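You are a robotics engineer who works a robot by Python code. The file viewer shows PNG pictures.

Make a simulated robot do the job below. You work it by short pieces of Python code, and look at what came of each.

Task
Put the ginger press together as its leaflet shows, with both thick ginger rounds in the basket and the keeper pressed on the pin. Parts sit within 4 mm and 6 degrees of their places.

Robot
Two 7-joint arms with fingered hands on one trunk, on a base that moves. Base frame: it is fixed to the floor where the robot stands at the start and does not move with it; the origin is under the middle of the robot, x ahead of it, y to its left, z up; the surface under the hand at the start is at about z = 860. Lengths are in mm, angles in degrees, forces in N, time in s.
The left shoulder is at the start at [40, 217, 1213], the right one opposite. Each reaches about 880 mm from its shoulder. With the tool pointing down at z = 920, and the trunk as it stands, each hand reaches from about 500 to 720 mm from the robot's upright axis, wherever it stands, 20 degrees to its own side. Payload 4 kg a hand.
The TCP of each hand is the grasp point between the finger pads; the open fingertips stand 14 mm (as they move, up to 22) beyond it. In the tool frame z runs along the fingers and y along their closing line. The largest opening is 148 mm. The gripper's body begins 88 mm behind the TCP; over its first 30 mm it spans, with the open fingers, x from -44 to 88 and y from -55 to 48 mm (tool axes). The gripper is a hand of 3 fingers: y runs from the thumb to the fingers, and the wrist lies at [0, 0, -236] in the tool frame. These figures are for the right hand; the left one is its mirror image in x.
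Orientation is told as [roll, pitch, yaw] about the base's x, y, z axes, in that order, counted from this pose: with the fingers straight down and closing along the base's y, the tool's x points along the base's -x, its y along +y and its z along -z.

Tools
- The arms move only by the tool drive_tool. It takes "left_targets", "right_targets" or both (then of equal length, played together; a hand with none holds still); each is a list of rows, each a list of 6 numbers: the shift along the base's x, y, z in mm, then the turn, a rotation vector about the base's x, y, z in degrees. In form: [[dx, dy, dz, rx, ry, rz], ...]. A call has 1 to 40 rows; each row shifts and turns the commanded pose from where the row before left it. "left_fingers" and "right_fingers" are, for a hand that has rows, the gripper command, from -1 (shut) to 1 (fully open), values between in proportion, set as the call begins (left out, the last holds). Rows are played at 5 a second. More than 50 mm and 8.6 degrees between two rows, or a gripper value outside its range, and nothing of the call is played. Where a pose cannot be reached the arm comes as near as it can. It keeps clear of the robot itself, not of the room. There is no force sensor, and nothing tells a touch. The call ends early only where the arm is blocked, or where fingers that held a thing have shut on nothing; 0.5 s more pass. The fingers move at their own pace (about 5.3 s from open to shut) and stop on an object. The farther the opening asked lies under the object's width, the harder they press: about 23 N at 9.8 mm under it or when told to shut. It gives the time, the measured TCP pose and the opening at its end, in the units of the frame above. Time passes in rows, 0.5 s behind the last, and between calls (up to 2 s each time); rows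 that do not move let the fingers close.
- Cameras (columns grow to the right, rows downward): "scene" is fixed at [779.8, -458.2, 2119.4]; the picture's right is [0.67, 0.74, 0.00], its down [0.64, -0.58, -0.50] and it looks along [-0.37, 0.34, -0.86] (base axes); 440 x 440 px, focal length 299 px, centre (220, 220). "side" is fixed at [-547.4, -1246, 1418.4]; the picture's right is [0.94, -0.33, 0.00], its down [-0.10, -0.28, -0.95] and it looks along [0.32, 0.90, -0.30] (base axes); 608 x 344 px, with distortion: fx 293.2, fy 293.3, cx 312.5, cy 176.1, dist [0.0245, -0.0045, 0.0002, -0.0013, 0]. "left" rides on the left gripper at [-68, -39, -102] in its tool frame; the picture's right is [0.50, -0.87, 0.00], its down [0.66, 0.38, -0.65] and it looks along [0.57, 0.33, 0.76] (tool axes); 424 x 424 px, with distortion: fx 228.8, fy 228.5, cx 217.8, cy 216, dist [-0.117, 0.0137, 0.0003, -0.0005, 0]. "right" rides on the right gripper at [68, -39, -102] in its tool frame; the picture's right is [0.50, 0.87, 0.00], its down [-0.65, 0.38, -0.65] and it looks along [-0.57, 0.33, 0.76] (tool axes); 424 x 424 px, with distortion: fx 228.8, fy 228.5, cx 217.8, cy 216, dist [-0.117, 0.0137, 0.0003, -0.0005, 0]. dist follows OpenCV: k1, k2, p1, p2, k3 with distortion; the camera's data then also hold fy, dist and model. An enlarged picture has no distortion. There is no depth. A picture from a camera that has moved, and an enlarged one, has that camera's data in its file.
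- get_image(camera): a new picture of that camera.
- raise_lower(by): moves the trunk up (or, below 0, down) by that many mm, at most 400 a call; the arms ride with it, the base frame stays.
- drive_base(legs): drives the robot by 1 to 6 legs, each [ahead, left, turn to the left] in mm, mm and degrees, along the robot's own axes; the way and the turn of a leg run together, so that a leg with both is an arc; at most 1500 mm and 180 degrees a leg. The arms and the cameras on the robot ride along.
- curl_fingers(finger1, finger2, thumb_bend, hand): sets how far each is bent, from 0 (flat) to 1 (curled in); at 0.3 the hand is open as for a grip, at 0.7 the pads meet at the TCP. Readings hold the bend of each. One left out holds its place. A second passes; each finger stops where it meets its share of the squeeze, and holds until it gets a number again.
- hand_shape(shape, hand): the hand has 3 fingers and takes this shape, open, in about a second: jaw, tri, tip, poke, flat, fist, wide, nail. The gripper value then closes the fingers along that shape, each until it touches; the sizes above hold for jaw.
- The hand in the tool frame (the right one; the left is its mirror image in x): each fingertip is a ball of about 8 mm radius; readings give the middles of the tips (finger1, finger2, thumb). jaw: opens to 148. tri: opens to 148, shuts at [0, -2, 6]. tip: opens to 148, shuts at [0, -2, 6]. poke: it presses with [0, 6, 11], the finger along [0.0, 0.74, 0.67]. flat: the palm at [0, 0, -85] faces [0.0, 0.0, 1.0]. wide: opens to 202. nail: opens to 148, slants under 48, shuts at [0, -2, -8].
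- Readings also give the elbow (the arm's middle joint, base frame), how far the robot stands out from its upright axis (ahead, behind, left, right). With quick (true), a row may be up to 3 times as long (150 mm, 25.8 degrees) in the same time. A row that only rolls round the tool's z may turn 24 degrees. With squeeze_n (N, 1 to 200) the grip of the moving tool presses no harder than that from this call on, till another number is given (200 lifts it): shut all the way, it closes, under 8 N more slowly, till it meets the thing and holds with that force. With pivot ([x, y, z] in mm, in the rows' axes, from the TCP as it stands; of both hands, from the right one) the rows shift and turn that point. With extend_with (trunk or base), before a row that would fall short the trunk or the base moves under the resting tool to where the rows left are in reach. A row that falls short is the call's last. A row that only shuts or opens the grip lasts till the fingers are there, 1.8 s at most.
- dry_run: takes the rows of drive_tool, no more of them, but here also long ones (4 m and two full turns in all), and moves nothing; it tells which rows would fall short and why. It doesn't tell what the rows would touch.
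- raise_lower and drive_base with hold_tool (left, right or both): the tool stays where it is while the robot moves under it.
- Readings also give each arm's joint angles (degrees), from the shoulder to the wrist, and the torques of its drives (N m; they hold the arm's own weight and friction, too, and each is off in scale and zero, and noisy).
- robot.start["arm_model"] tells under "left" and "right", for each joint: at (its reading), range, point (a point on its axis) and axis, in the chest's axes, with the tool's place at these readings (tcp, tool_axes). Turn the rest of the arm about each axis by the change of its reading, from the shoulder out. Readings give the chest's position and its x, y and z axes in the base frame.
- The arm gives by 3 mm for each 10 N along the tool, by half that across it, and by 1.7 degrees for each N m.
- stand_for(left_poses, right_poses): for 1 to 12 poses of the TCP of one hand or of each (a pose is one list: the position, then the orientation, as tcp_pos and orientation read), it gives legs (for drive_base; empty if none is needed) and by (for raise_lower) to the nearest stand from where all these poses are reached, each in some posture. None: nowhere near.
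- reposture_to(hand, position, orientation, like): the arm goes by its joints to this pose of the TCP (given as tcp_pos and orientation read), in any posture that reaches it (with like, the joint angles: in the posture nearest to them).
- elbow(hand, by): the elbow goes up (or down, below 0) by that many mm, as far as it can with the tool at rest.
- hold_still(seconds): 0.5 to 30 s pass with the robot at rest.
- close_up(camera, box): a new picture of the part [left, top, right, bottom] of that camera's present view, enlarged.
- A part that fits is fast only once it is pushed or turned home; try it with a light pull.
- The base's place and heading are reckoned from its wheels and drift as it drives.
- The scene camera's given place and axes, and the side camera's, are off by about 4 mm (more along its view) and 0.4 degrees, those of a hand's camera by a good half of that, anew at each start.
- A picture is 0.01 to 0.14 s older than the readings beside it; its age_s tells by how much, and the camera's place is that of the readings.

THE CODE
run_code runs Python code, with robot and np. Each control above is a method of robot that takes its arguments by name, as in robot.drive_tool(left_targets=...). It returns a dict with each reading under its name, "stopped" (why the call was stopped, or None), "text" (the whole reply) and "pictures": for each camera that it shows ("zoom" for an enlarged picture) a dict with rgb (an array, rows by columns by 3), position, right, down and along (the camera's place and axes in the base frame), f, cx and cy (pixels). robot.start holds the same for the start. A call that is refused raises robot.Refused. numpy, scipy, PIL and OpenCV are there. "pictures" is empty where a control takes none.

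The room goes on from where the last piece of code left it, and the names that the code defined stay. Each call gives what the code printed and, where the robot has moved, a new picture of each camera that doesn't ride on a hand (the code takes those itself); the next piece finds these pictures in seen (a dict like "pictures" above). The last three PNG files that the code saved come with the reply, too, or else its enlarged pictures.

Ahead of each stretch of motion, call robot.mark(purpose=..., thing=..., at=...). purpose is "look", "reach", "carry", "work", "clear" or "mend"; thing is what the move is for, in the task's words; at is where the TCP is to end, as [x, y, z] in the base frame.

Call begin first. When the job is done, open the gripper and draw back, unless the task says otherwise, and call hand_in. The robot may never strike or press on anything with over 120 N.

Request:
begin()

```text
The code runs in /workdir/runs/start0.
time_s: 0.0
left_tcp_pos: [447.9, -55.1, 1196.0]
left_orientation: [0.0, 0.1, 0.1]
left_gripper_width: 148.0
left_shape: jaw
left_bend: [0.3, 0.3, 0.3]
left_fingertips: [[-70.7, 40.7, 5.6], [71.1, 41.7, 6.1], [0.1, -82.1, 6.3]]
left_joint angles: [118.5, 3.8, -89.8, 80.2, -102.6, 118.9, -52.0]
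left_joint torques: [16.03, 2.6, 5.09, -1.44, 0.01, 0.09, -0.09]
left_elbow: [361.9, 208.2, 1387.8]
right_tcp_pos: [398.3, -471.8, 1186.9]
right_orientation: [0.0, 0.1, -0.2]
right_gripper_width: 147.6
right_shape: jaw
right_bend: [0.3, 0.3, 0.3]
right_fingertips: [[70.7, 41.8, 6.1], [-71.7, 40.8, 5.7], [0.1, -81.9, 6.2]]
right_joint angles: [-16.4, 120.5, 25.8, 95.0, -98.2, 114.3, 69.5]
right_joint torques: [9.26, 13.85, 4.17, -1.92, 0.04, -0.06, 0.17]
right_elbow: [122.2, -523.0, 1397.2]
trunk travel left (down, up): [-384.0, 122.0]
robot x, y, heading: [1.5, -2.4, -0.1]
stands out: [544.0, 276.0, 278.0, 603.0]
chest position: [5.0, -3.3, 1212.1]
chest axes: [[1.0, 0.0, -0.0039], [0.0, 1.0, 0.0022], [0.0039, -0.0022, 1.0]]
at 0 s; pictures: scene, side
```

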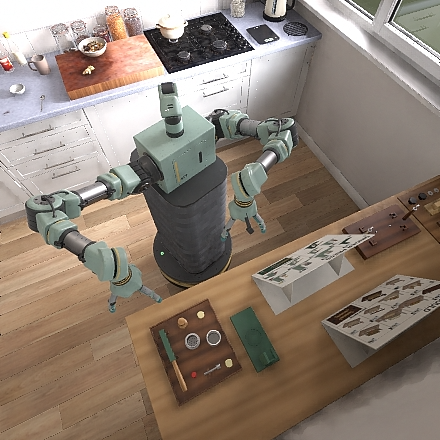

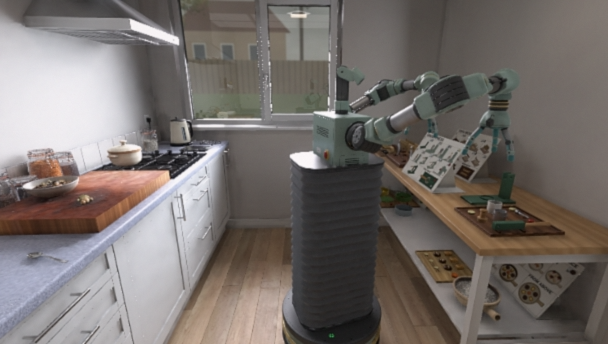

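```python
from PIL import Image
import cv2
def save(p,name,scale=1):
    im=Image.fromarray(p['rgb'] if isinstance(p,dict) else p)
    if scale!=1: im=im.resize((int(im.width*scale),int(im.height*scale)),Image.LANCZOS)
    im.save(name)
def zoom(cam,box,name=None):
    r=robot.close_up(camera=cam,box=box)
    p=r['pictures']['zoom']
    if name: save(p,name)
    return p
z1=zoom('scene',[140,285,260,405],'a.png')
z2=zoom('scene',[245,215,385,325],'b.png')
z3=zoom('side',[395,120,505,205],'c.png')
print(z1['rgb'].shape, {k:v for k,v in z1.items() if k!='rgb'})
print(robot.start.keys())
print(robot.start['arm_model'])
```

```text
(440, 440, 3) {'position': array([ 779.8, -458.2, 2119.4]), 'right': array([0.673 , 0.7397, 0.    ]), 'down': array([ 0.6393, -0.5817, -0.5028]), 'along': array([-0.3719,  0.3384, -0.8644]), 'f': 1096.6, 'cx': 293.3, 'cy': -238.3, 'age_s': 0.139}
dict_keys(['stopped', 'text', 'time_s', 'left_tcp_pos', 'left_orientation', 'left_gripper_width', 'left_shape', 'left_bend', 'left_fingertips', 'left_joint angles', 'left_joint torques', 'left_elbow', 'right_tcp_pos', 'right_orientation', 'right_gripper_width', 'right_shape', 'right_bend', 'right_fingertips', 'right_joint angles', 'right_joint torques', 'right_elbow', 'trunk travel left (down, up)', 'robot x, y, heading', 'stands out', 'chest position', 'chest axes', 'pictures', 'arm_model'])
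{'left': {'at': [118.49, 3.8, -89.76, 80.23, -102.62, 118.91, -52.03], 'range': [[-66.0, 170.0], [-23.0, 147.0], [-147.0, 147.0], [2.0, 144.0], [-164.0, 164.0], [-164.0, 164.0], [-172.0, 172.0]], 'point': [[35.3, 149.1, 0.6], [35.3, 219.2, 0.5], [131.2, 226.6, 53.0], [356.6, 213.8, 176.7], [400.3, 134.5, 201.2], [438.8, -49.1, 223.6], [439.2, -49.4, 168.6]], 'axis': [[0.0, -1.0, 0.0022], [-0.4804, 0.0019, 0.877], [-0.8751, -0.0672, -0.4792], [0.4807, -0.0061, -0.8769], [-0.2038, 0.9718, -0.1184], [0.5279, 0.6863, 0.5003], [-0.0066, 0.0049, 1.0]], 'slides': [False, False, False, False, False, False, False], 'tcp': [440.4, -50.3, -12.1], 'tool_axes': [[-1.0, -0.0023, -0.0066], [-0.0023, 1.0, -0.0049], [0.0066, -0.0049, -1.0]]}, 'right': {'at': [-16.43, 120.5, 25.76, 94.98, -98.23, 114.27, 69.49], 'range': [[-66.0, 170.0], [-23.0, 147.0], [-147.0, 147.0], [2.0, 144.0], [-164.0, 164.0], [-164.0, 164.0], [-172.0, 172.0]], 'point': [[35.3, -143.8, 1.3], [35.3, -213.9, 1.4], [50.8, -308.2, 55.0], [116.1, -521.6, 183.3], [207.7, -520.6, 204.0], [387.7, -464.9, 216.3], [388.2, -465.1, 161.3]], 'axis': [[0.0, -1.0, 0.0022], [-0.9603, 0.0006, 0.2791], [0.1416, -0.8606, 0.4892], [-0.2007, 0.4589, 0.8655], [0.9534, 0.2947, 0.0648], [0.3086, 0.8089, -0.5005], [0.0082, -0.0035, -1.0]], 'slides': [False, False, False, False, False, False, False], 'tcp': [389.7, -465.8, -19.4], 'tool_axes': [[-1.0, 0.0015, -0.0082], [0.0015, 1.0, -0.0035], [0.0082, -0.0035, -1.0]]}}
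at 0 s; pictures: a.png, b.png, c.png
```

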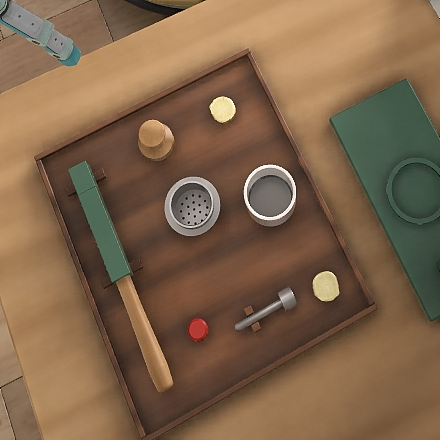

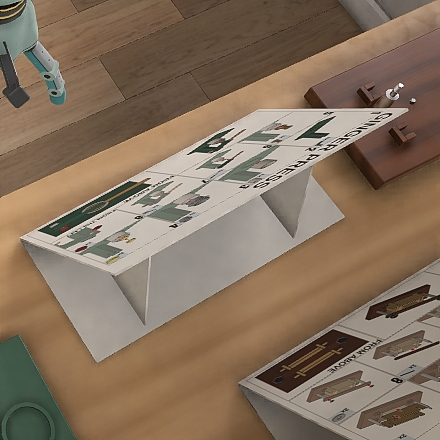

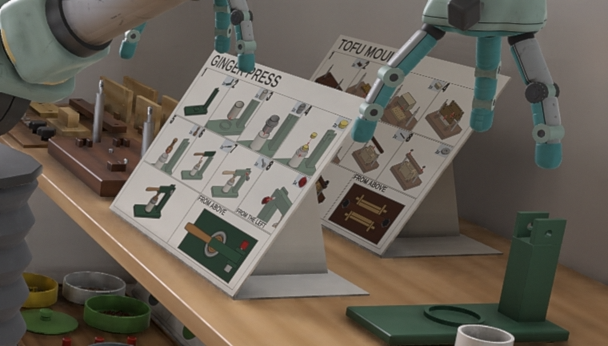

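```python
L=robot.get_image(camera='left')['pictures']['left']
R=robot.get_image(camera='right')['pictures']['right']
save(L,'a.png',2);save(R,'b.png',2)
z3=zoom('side',[410,128,470,198],'c.png')
print({k:v for k,v in L.items() if k!='rgb'})
print({k:v for k,v in R.items() if k!='rgb'})
```

```text
{'position': array([ 517.1,  -94.3, 1298.4]), 'right': array([-0.4986, -0.8668,  0.0013]), 'down': array([-0.6557,  0.3782,  0.6536]), 'along': array([-0.567 ,  0.325 , -0.7569]), 'f': 228.8, 'cx': 217.8, 'cy': 216.0, 'fy': 228.5, 'dist': array([-0.117 ,  0.0137,  0.0003, -0.0005,  0.    ]), 'model': 'radial', 'age_s': 0.135}
{'position': array([ 331.6, -510.6, 1287.5]), 'right': array([-4.986e-01,  8.668e-01,  7.000e-04]), 'down': array([0.6557, 0.3767, 0.6543]), 'along': array([ 0.567 ,  0.3267, -0.7563]), 'f': 228.8, 'cx': 217.8, 'cy': 216.0, 'fy': 228.5, 'dist': array([-0.117 ,  0.0137,  0.0003, -0.0005,  0.    ]), 'model': 'radial', 'age_s': 0.127}
at 0 s; pictures: a.png, b.png, c.png
```

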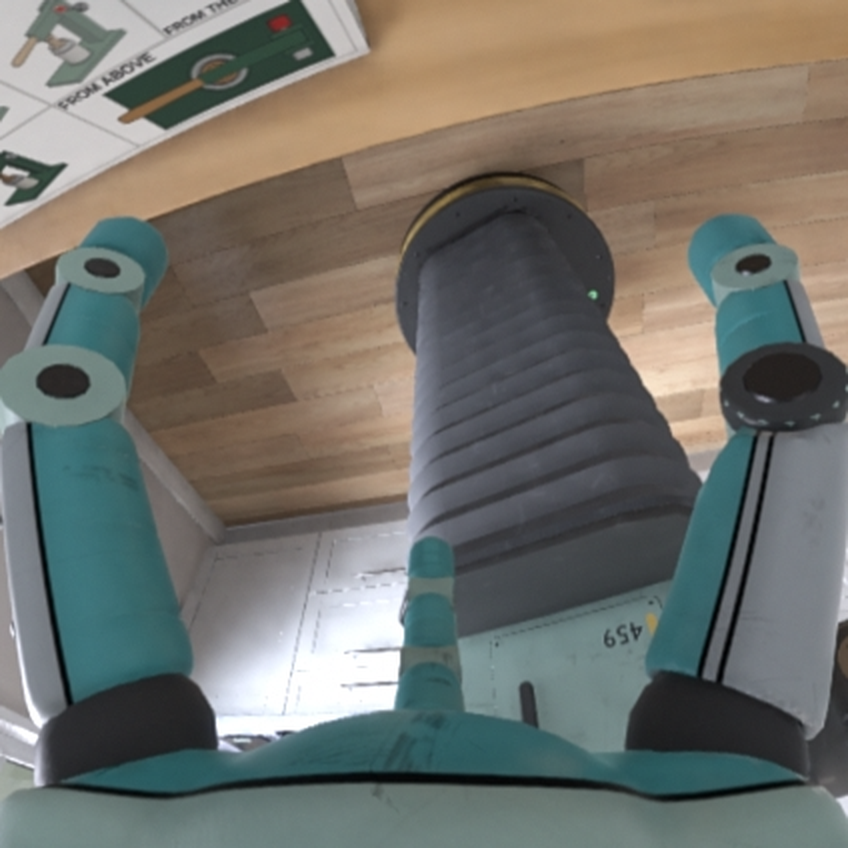

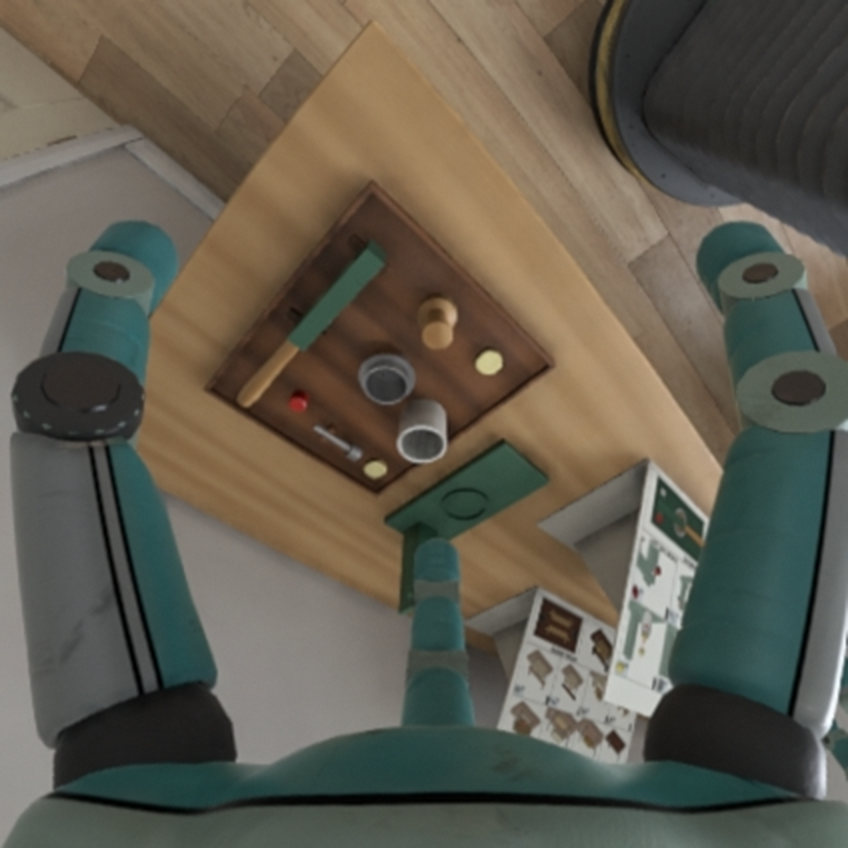

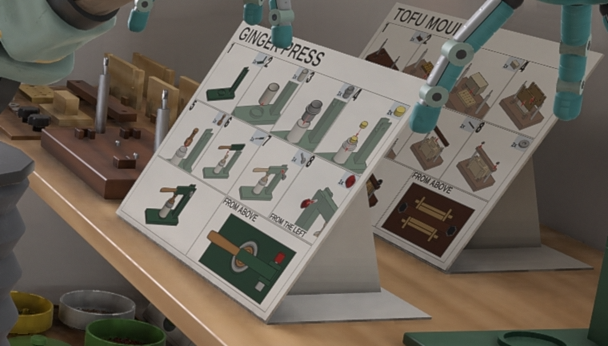

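```python
def ray(p,u,v):
    f=p['f'];fy=p.get('fy',f) or f
    if p.get('dist') is not None and np.any(p['dist']):
        K=np.array([[f,0,p['cx']],[0,fy,p['cy']],[0,0,1]])
        x,y=cv2.undistortPoints(np.array([[[u,v]]],float),K,np.array(p['dist'],float))[0,0]
    else:
        x=(u-p['cx'])/f;y=(v-p['cy'])/fy
    d=x*np.array(p['right'])+y*np.array(p['down'])+np.array(p['along'])
    return np.array(p['position'],float),d/np.linalg.norm(d)
def onz(p,u,v,z):
    o,d=ray(p,u,v);return o+d*(z-o[2])/d[2]
def proj(p,P):
    P=np.atleast_2d(np.array(P,float))-np.array(p['position'])
    x=P@np.array(p['right']);y=P@np.array(p['down']);z=P@np.array(p['along'])
    x=x/z;y=y/z
    f=p['f'];fy=p.get('fy',f) or f
    if p.get('dist') is not None and np.any(p['dist']):
        k1,k2,p1,p2,k3=p['dist'];r2=x*x+y*y
        s=1+k1*r2+k2*r2*r2+k3*r2**3
        x,y=x*s+2*p1*x*y+p2*(r2+2*x*x),y*s+p1*(r2+2*y*y)+2*p2*x*y
    return np.stack([x*f+p['cx'],y*fy+p['cy']],-1)
def tri(*obs):
    A=np.zeros((3,3));b=np.zeros(3);rs=[]
    for p,u,v in obs:
        o,d=ray(p,u,v);M=np.eye(3)-np.outer(d,d);A+=M;b+=M@o;rs.append((o,M))
    X=np.linalg.solve(A,b)
    return X.round(1),[round(float(np.linalg.norm(M@(X-o))),1) for o,M in rs]
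zl=zoom('side',[385,137,486,194])
print({k:v for k,v in zl.items() if k!='rgb'})
save(zl,'a.png',2)
zl2=zoom('left',[0,0,190,190]);save(zl2,'b.png',2)
zl3=zoom('scene',[255,218,345,308]);save(zl3,'c.png',2)
```

```text
{'position': array([ -547.4, -1246. ,  1418.4]), 'right': array([ 0.9425, -0.3343,  0.    ]), 'down': array([-0.1001, -0.2822, -0.9541]), 'along': array([ 0.319 ,  0.8992, -0.2994]), 'f': 1780.8, 'cx': -440.0, 'cy': 236.9, 'age_s': 0.133}
at 0 s; pictures: a.png, b.png, c.png
```

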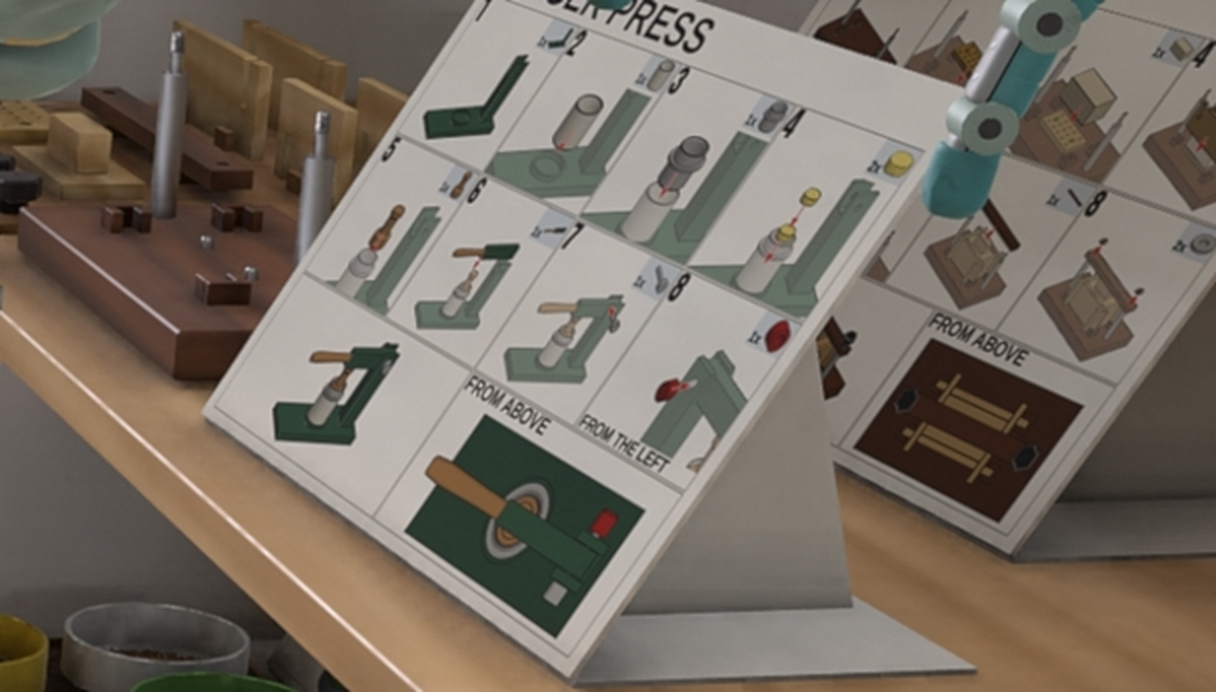

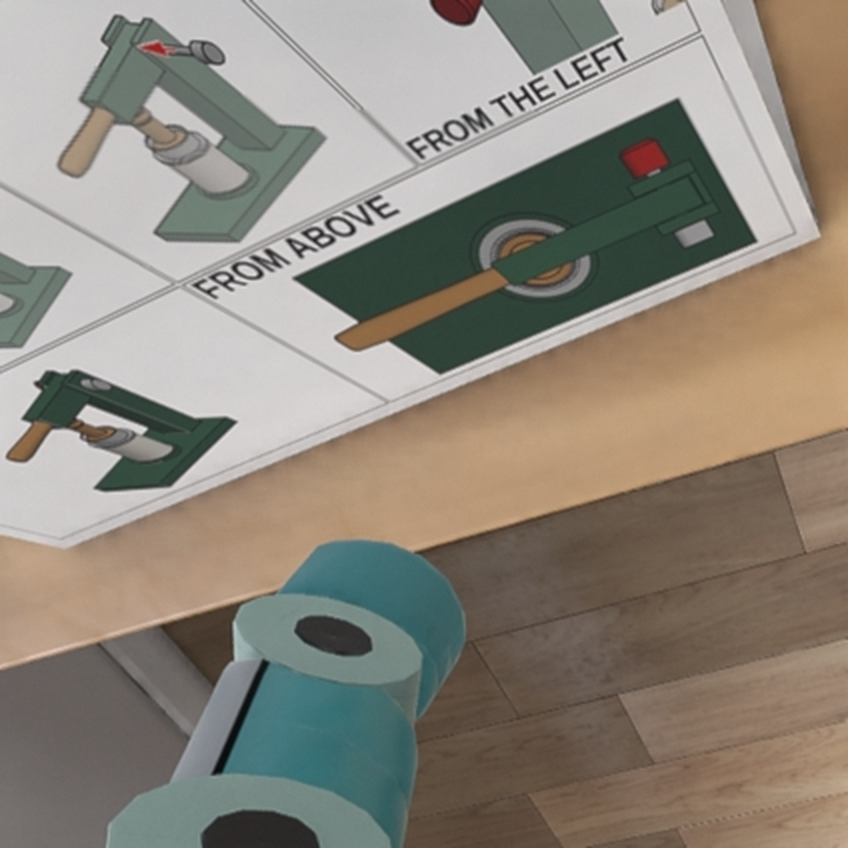

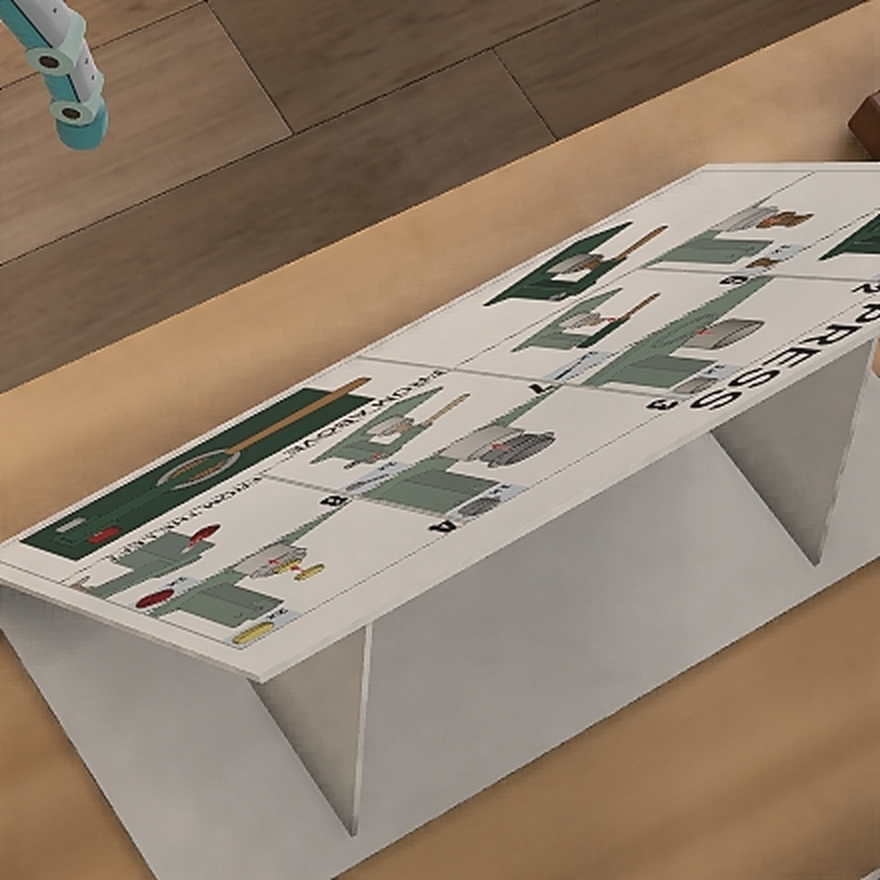

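```python
zl=zoom('side',[388,132,489,189]);zlb=zoom('side',[388,140,489,197])
zl0=zoom('side',[385,137,486,194])
# corners from zl0 (2x coordinates): bottom-left, bottom-right; right edge & left edge
print(onz(zl0,203/2,416/2,860),onz(zl0,570/2,680/2,860))
print(tri((zl0,203/2,414/2),(zl3,706/2,164/2)))
zs=zoom('scene',[245,215,385,325])
print(tri((zl0,570/2,678/2),(zs,20,238)))
zz=zoom('side',[395,120,505,205])
print(tri((zz,364,98),(zs,113,277)),tri((zz,213,48),(zs,408,110)))
```

```text
[646.86038795 331.60486214 860.        ] [549.93805543 -70.17633892 860.        ]
(array([646.2, 344.8, 863.3]), [9.6, 9.6])
(array([546.5, -61.9, 863. ]), [8.6, 8.6])
(array([ 690.2,  -96.5, 1122.5]), [1.8, 1.8]) (array([ 793. ,  310.9, 1123.4]), [5.9, 5.9])
at 0 s; pictures: 013_zoom.png, 014_zoom.png, 015_zoom.png
```

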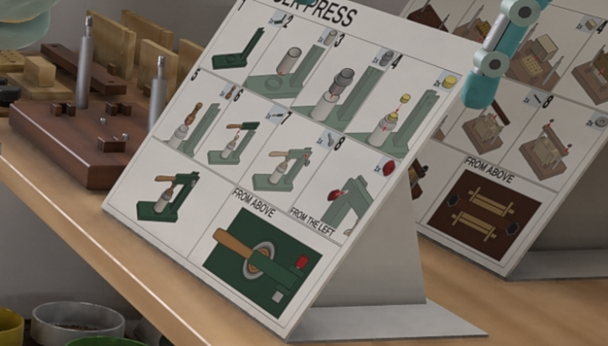

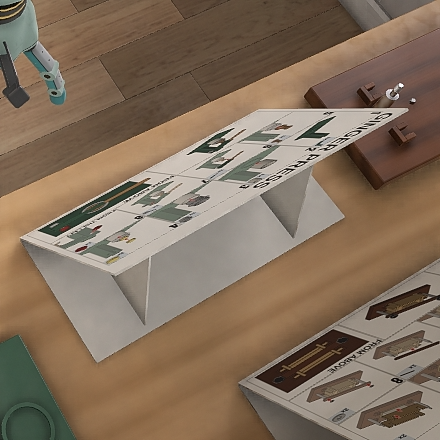

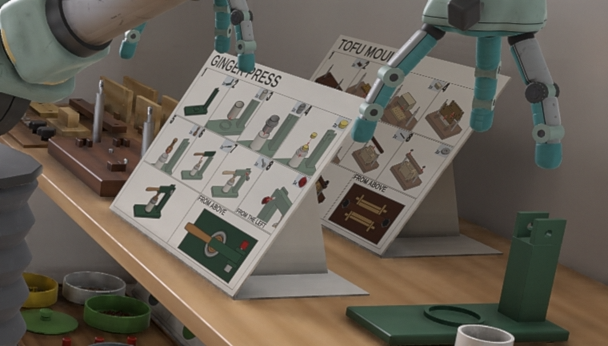

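```python
def px_to(pa,pb,u,v):
    o,d=ray(pa,u,v);return proj(pb,o+d*1500)[0]
src=np.array([px_to(zz,zl0,213,48),px_to(zz,zl0,364,98),[570/2,678/2],[203/2,414/2]],np.float32)
W,H=1680,1200
M=cv2.getPerspectiveTransform(src,np.array([[0,0],[W,0],[W,H],[0,H]],np.float32))
acc=[]
for i in range(4):
    q=zoom('side',[385,137,486,194]);acc.append(q['rgb'].astype(float))
im=np.mean(acc,0).astype(np.uint8)
w=cv2.warpPerspective(im,M,(W,H),flags=cv2.INTER_LANCZOS4)
w=np.clip(w.astype(float)*1.4,0,255).astype(np.uint8)
save(w,'a.png')
save(zoom('left',[0,0,72,72]),'b.png',2)
save(zoom('left',[105,5,177,77]),'c.png',2)
```

```text
at 0 s; pictures: a.png, b.png, c.png
```

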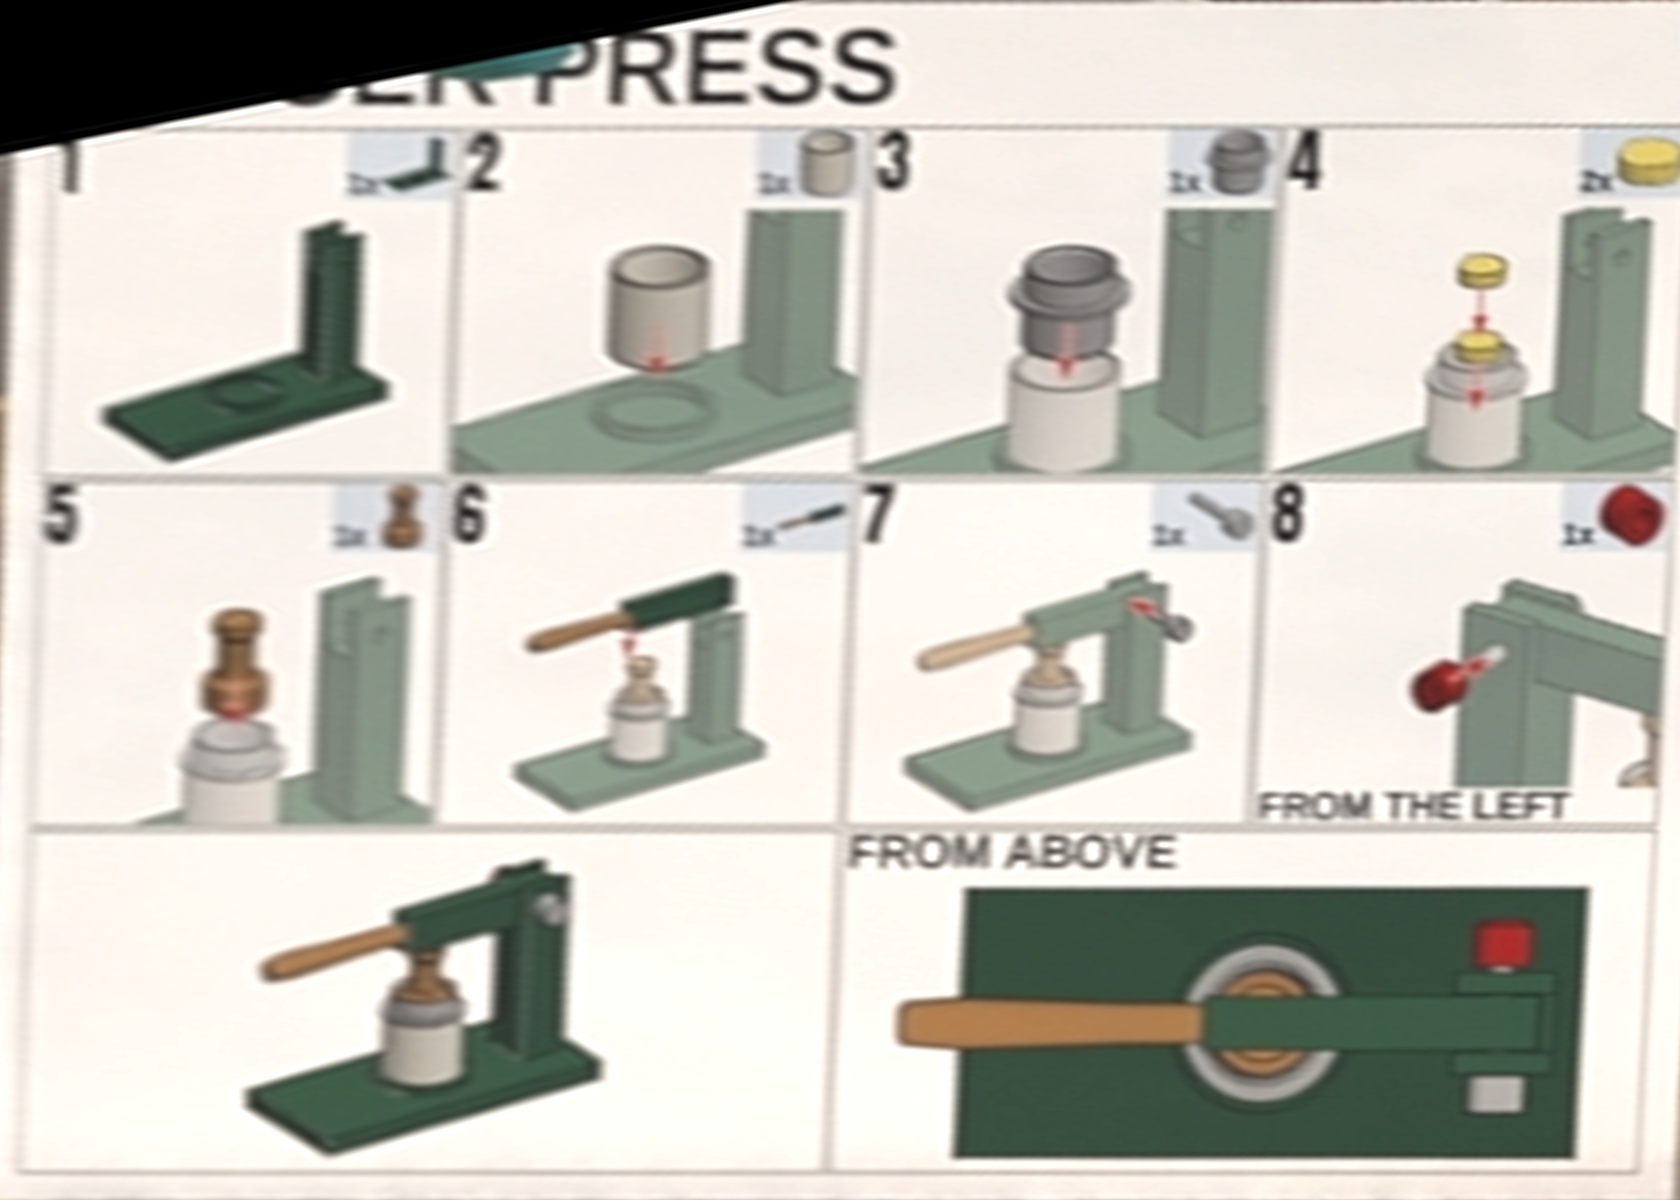

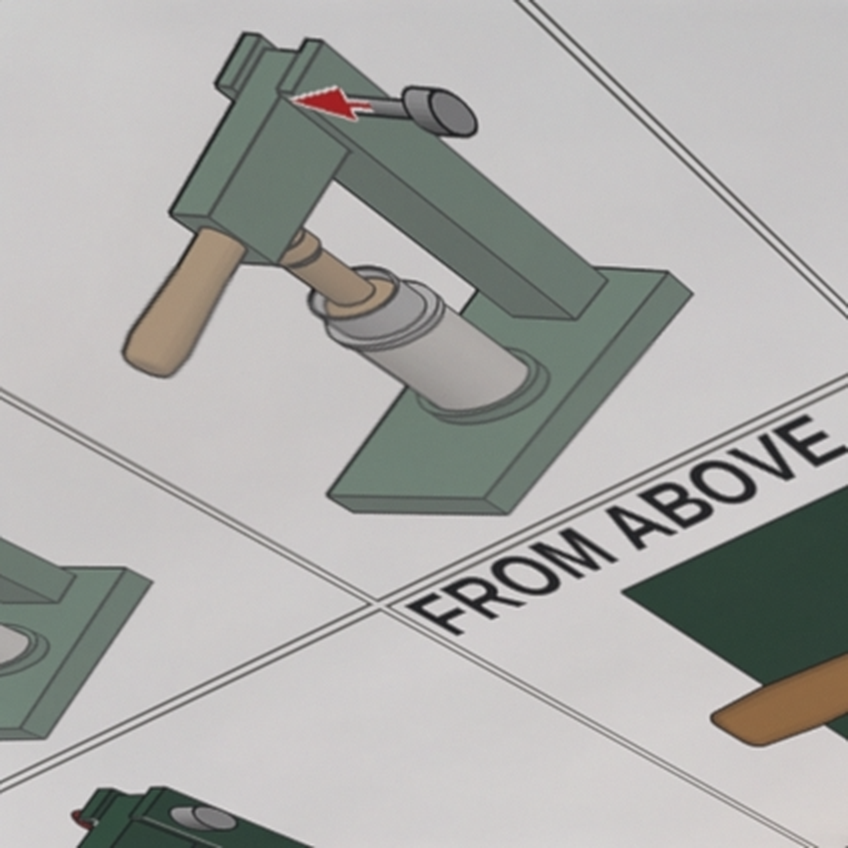

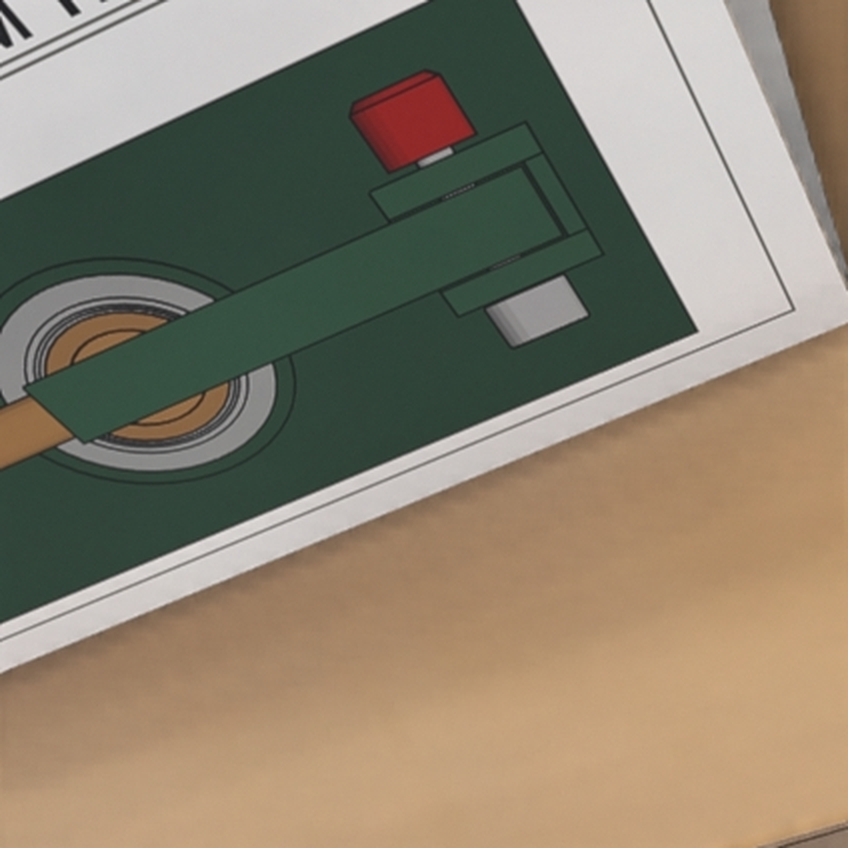

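```python
S1=zoom('side',[450,180,551,237]);save(S1,'a.png',2.5)
S2=zoom('side',[450,160,551,217]);save(S2,'b.png',2.5)
S3=zoom('side',[470,190,571,247]);save(S3,'c.png',2.5)
```

```text
at 0 s; pictures: a.png, b.png, c.png
```

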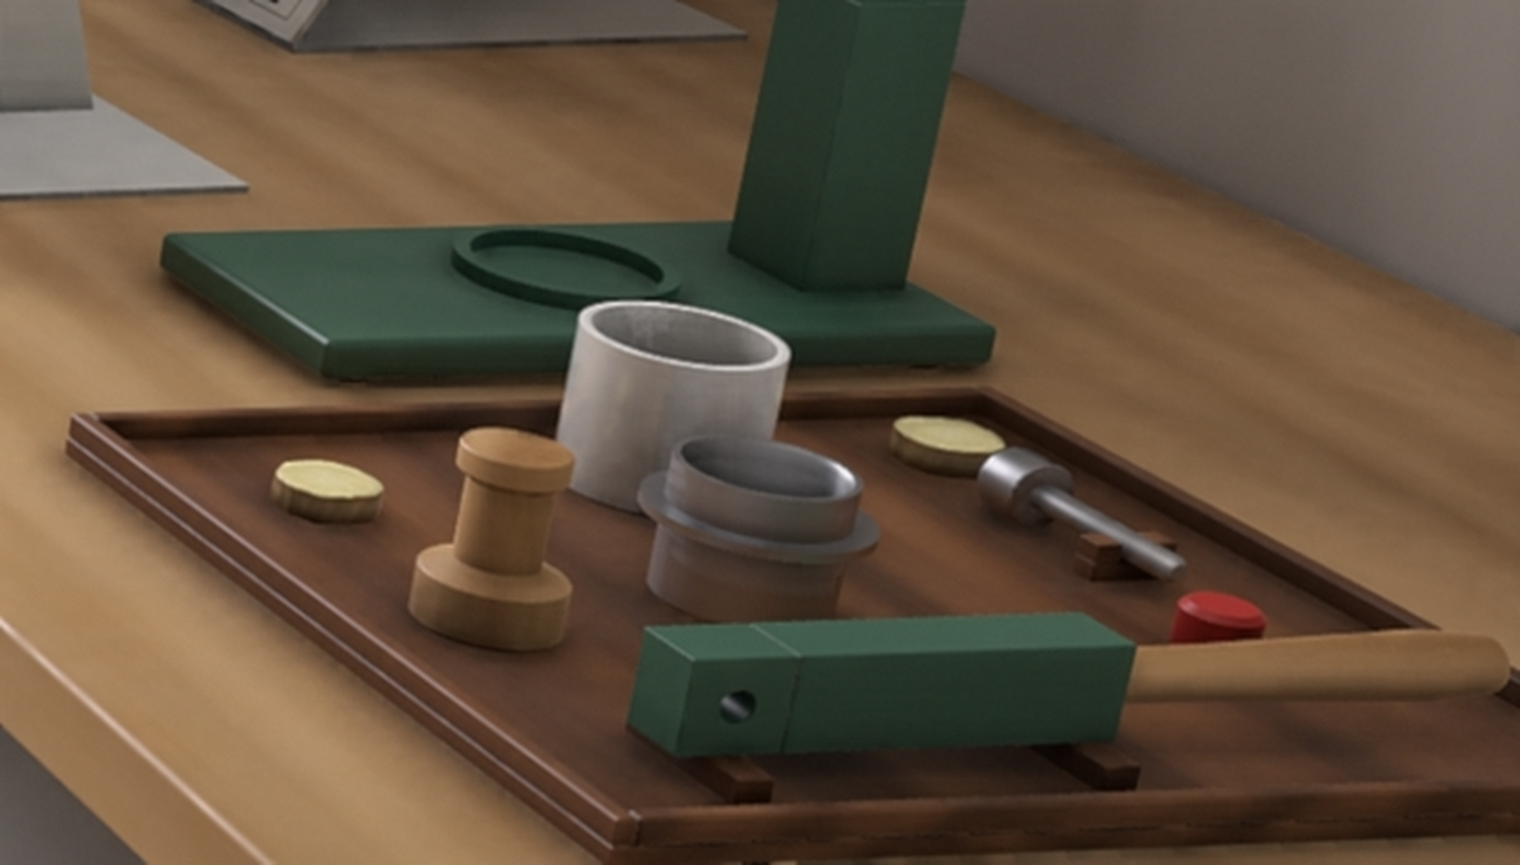

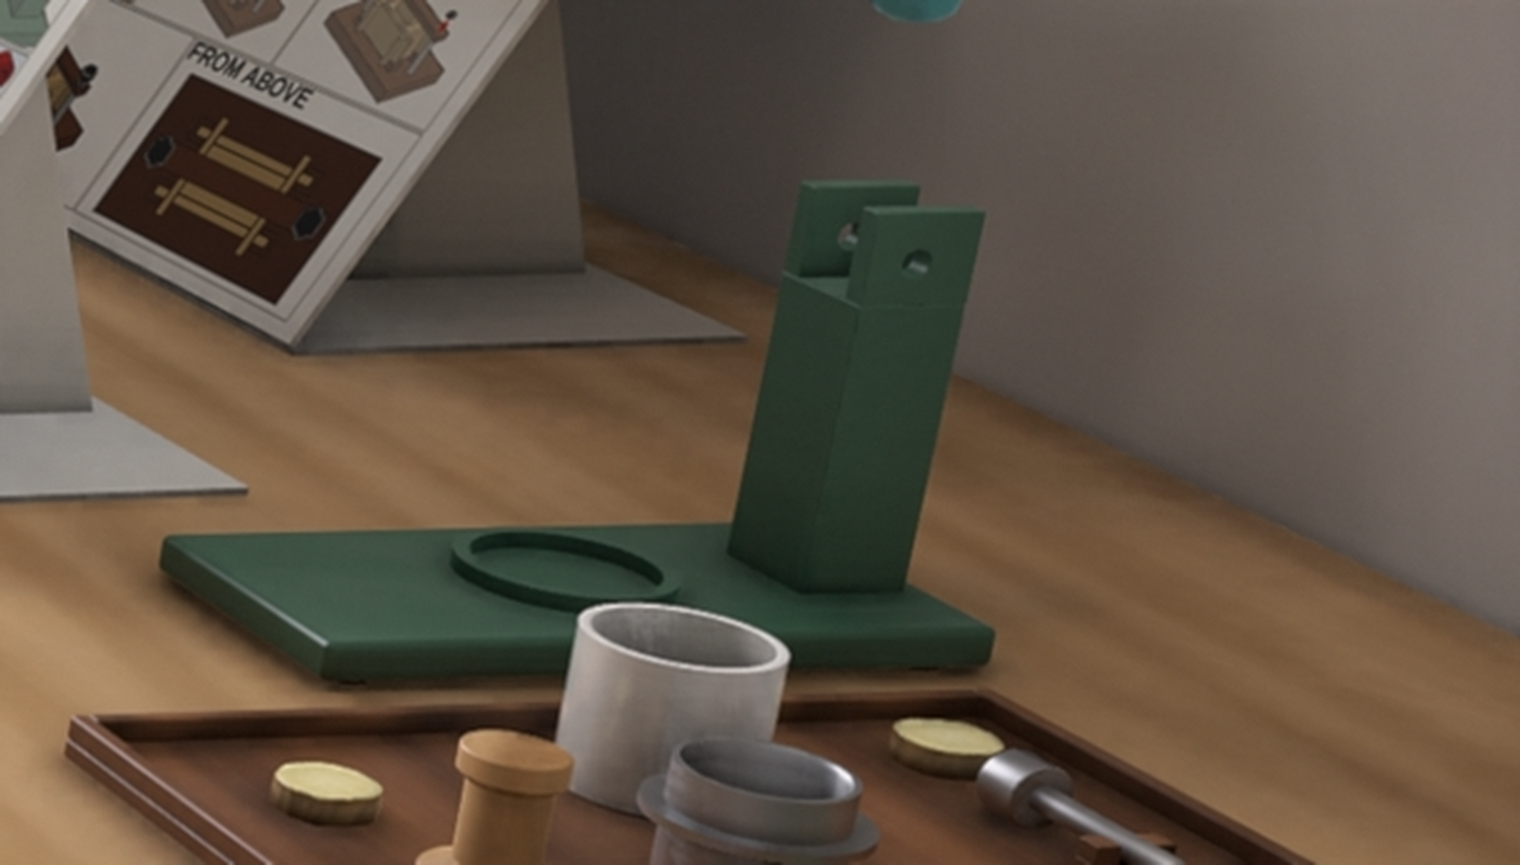

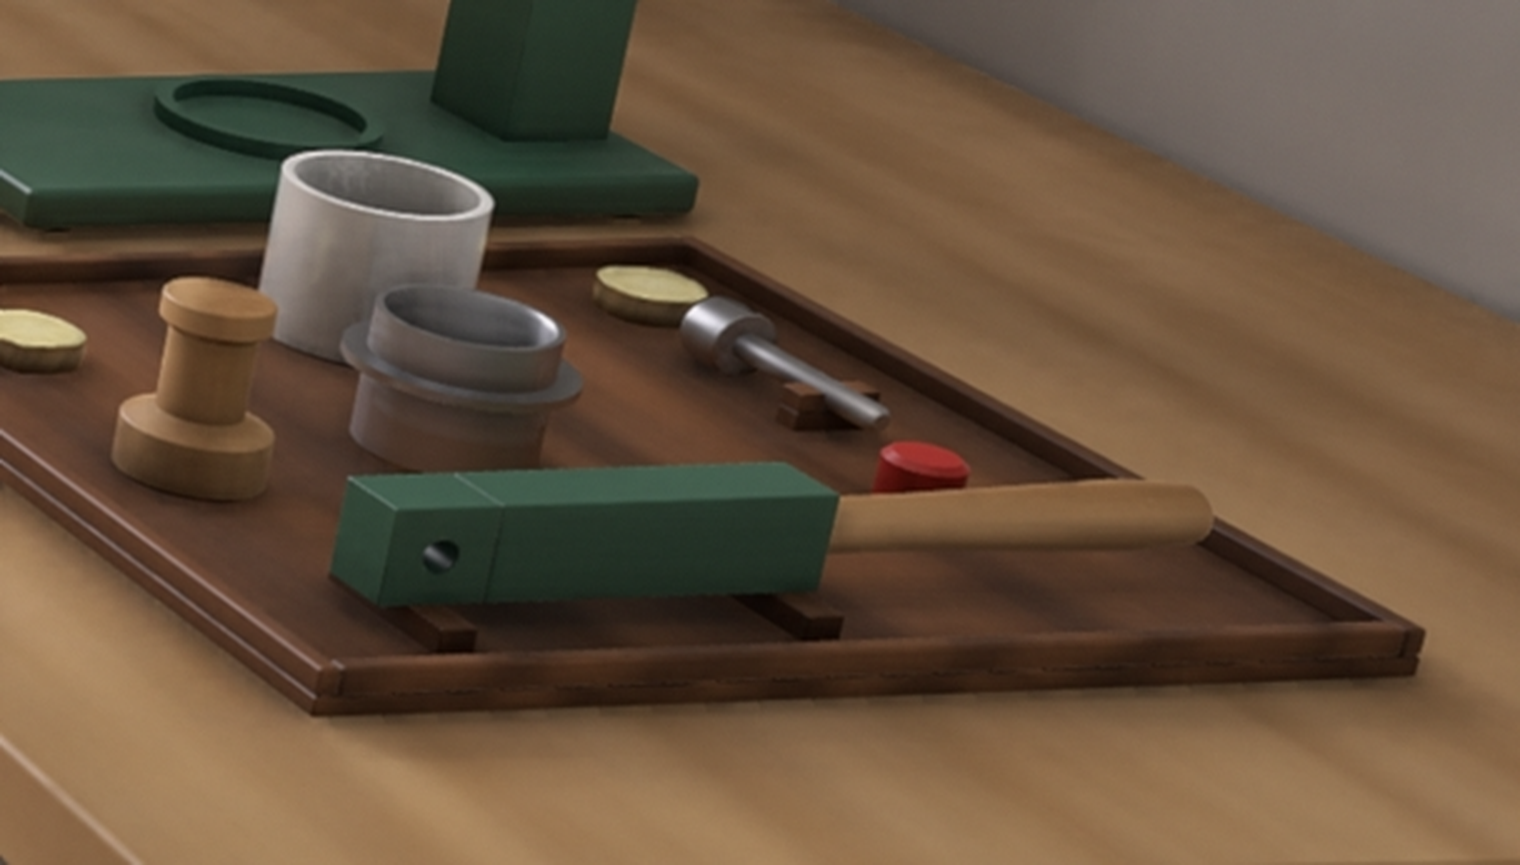

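```python
R1=zoom('right',[170,140,270,240]);save(R1,'a.png',2.5)
R2=zoom('right',[110,160,200,250]);save(R2,'b.png',2.5)
R3=zoom('right',[180,210,280,310]);save(R3,'c.png',2.5)
```

```text
at 0 s; pictures: a.png, b.png, c.png
```

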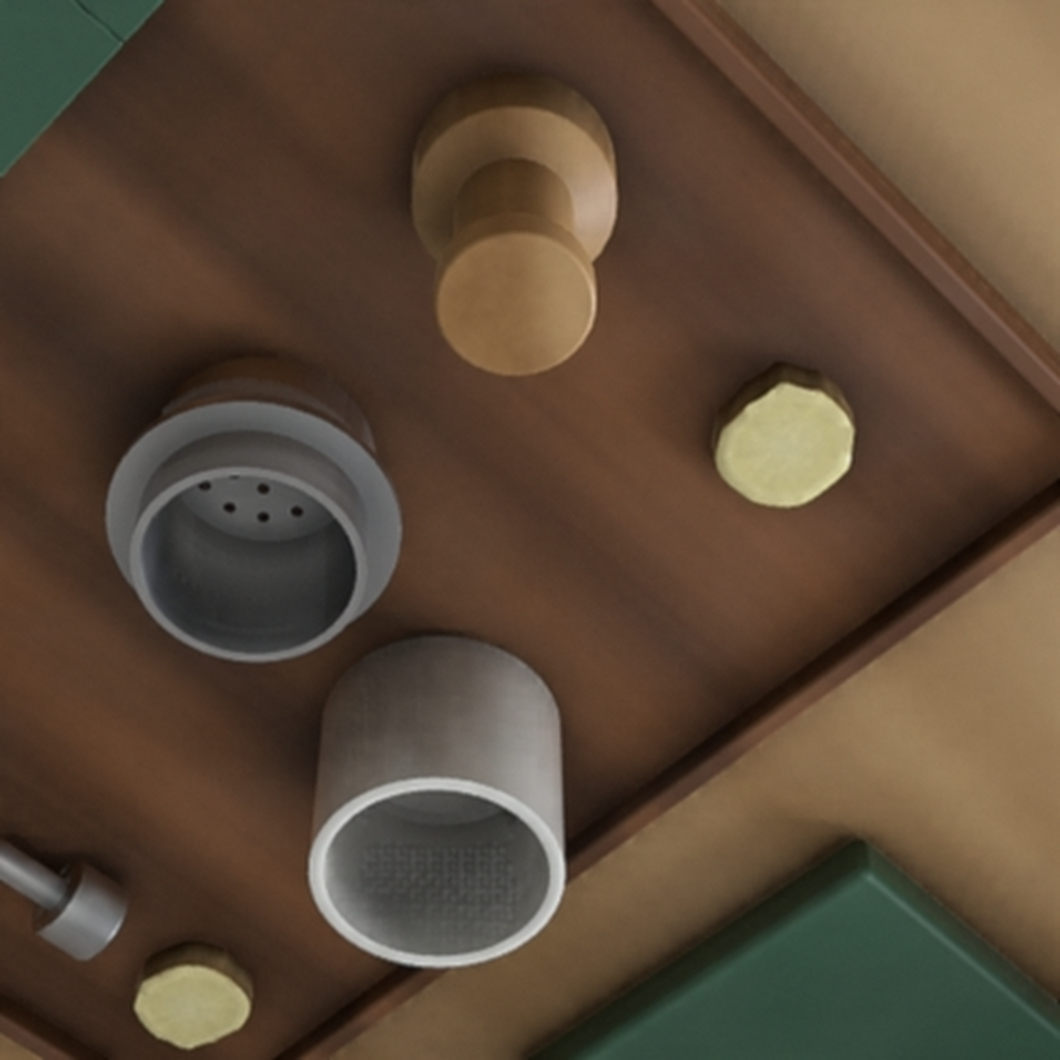

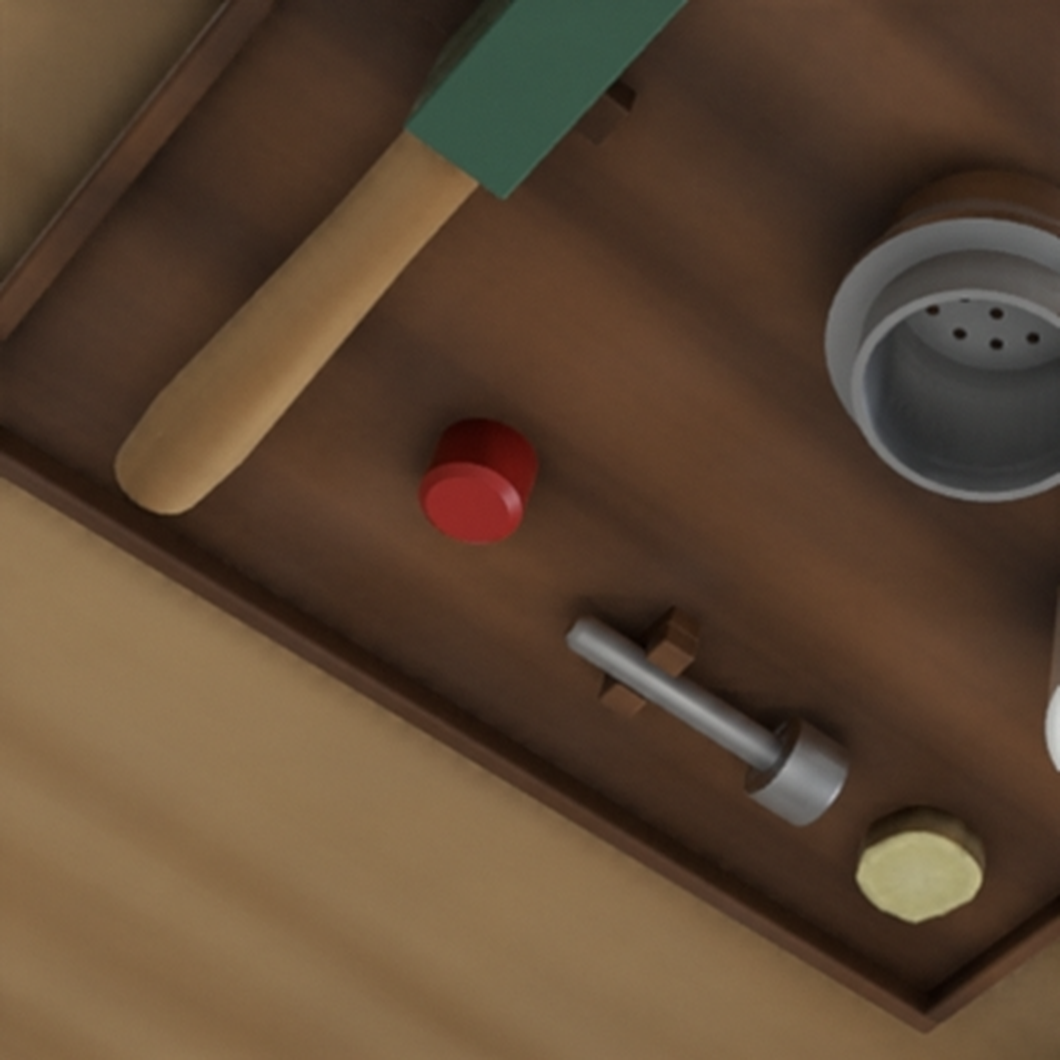

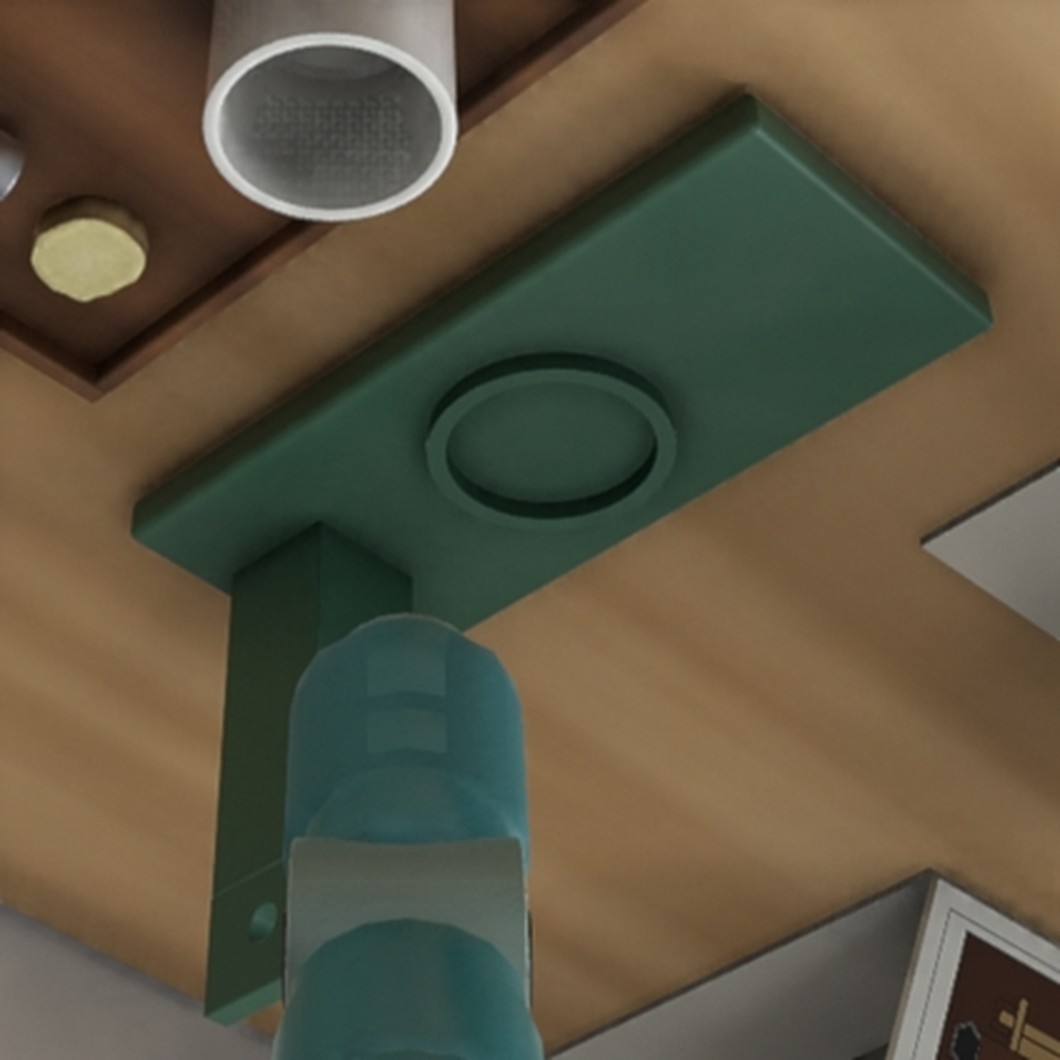

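```python
C1=zoom('scene',[155,295,228,368]);save(C1,'a.png',2.5)
C2=zoom('scene',[165,330,238,403]);save(C2,'b.png',2.5)
C3=zoom('scene',[218,303,291,376]);save(C3,'c.png',2.5)
```

```text
at 0 s; pictures: a.png, b.png, c.png
```

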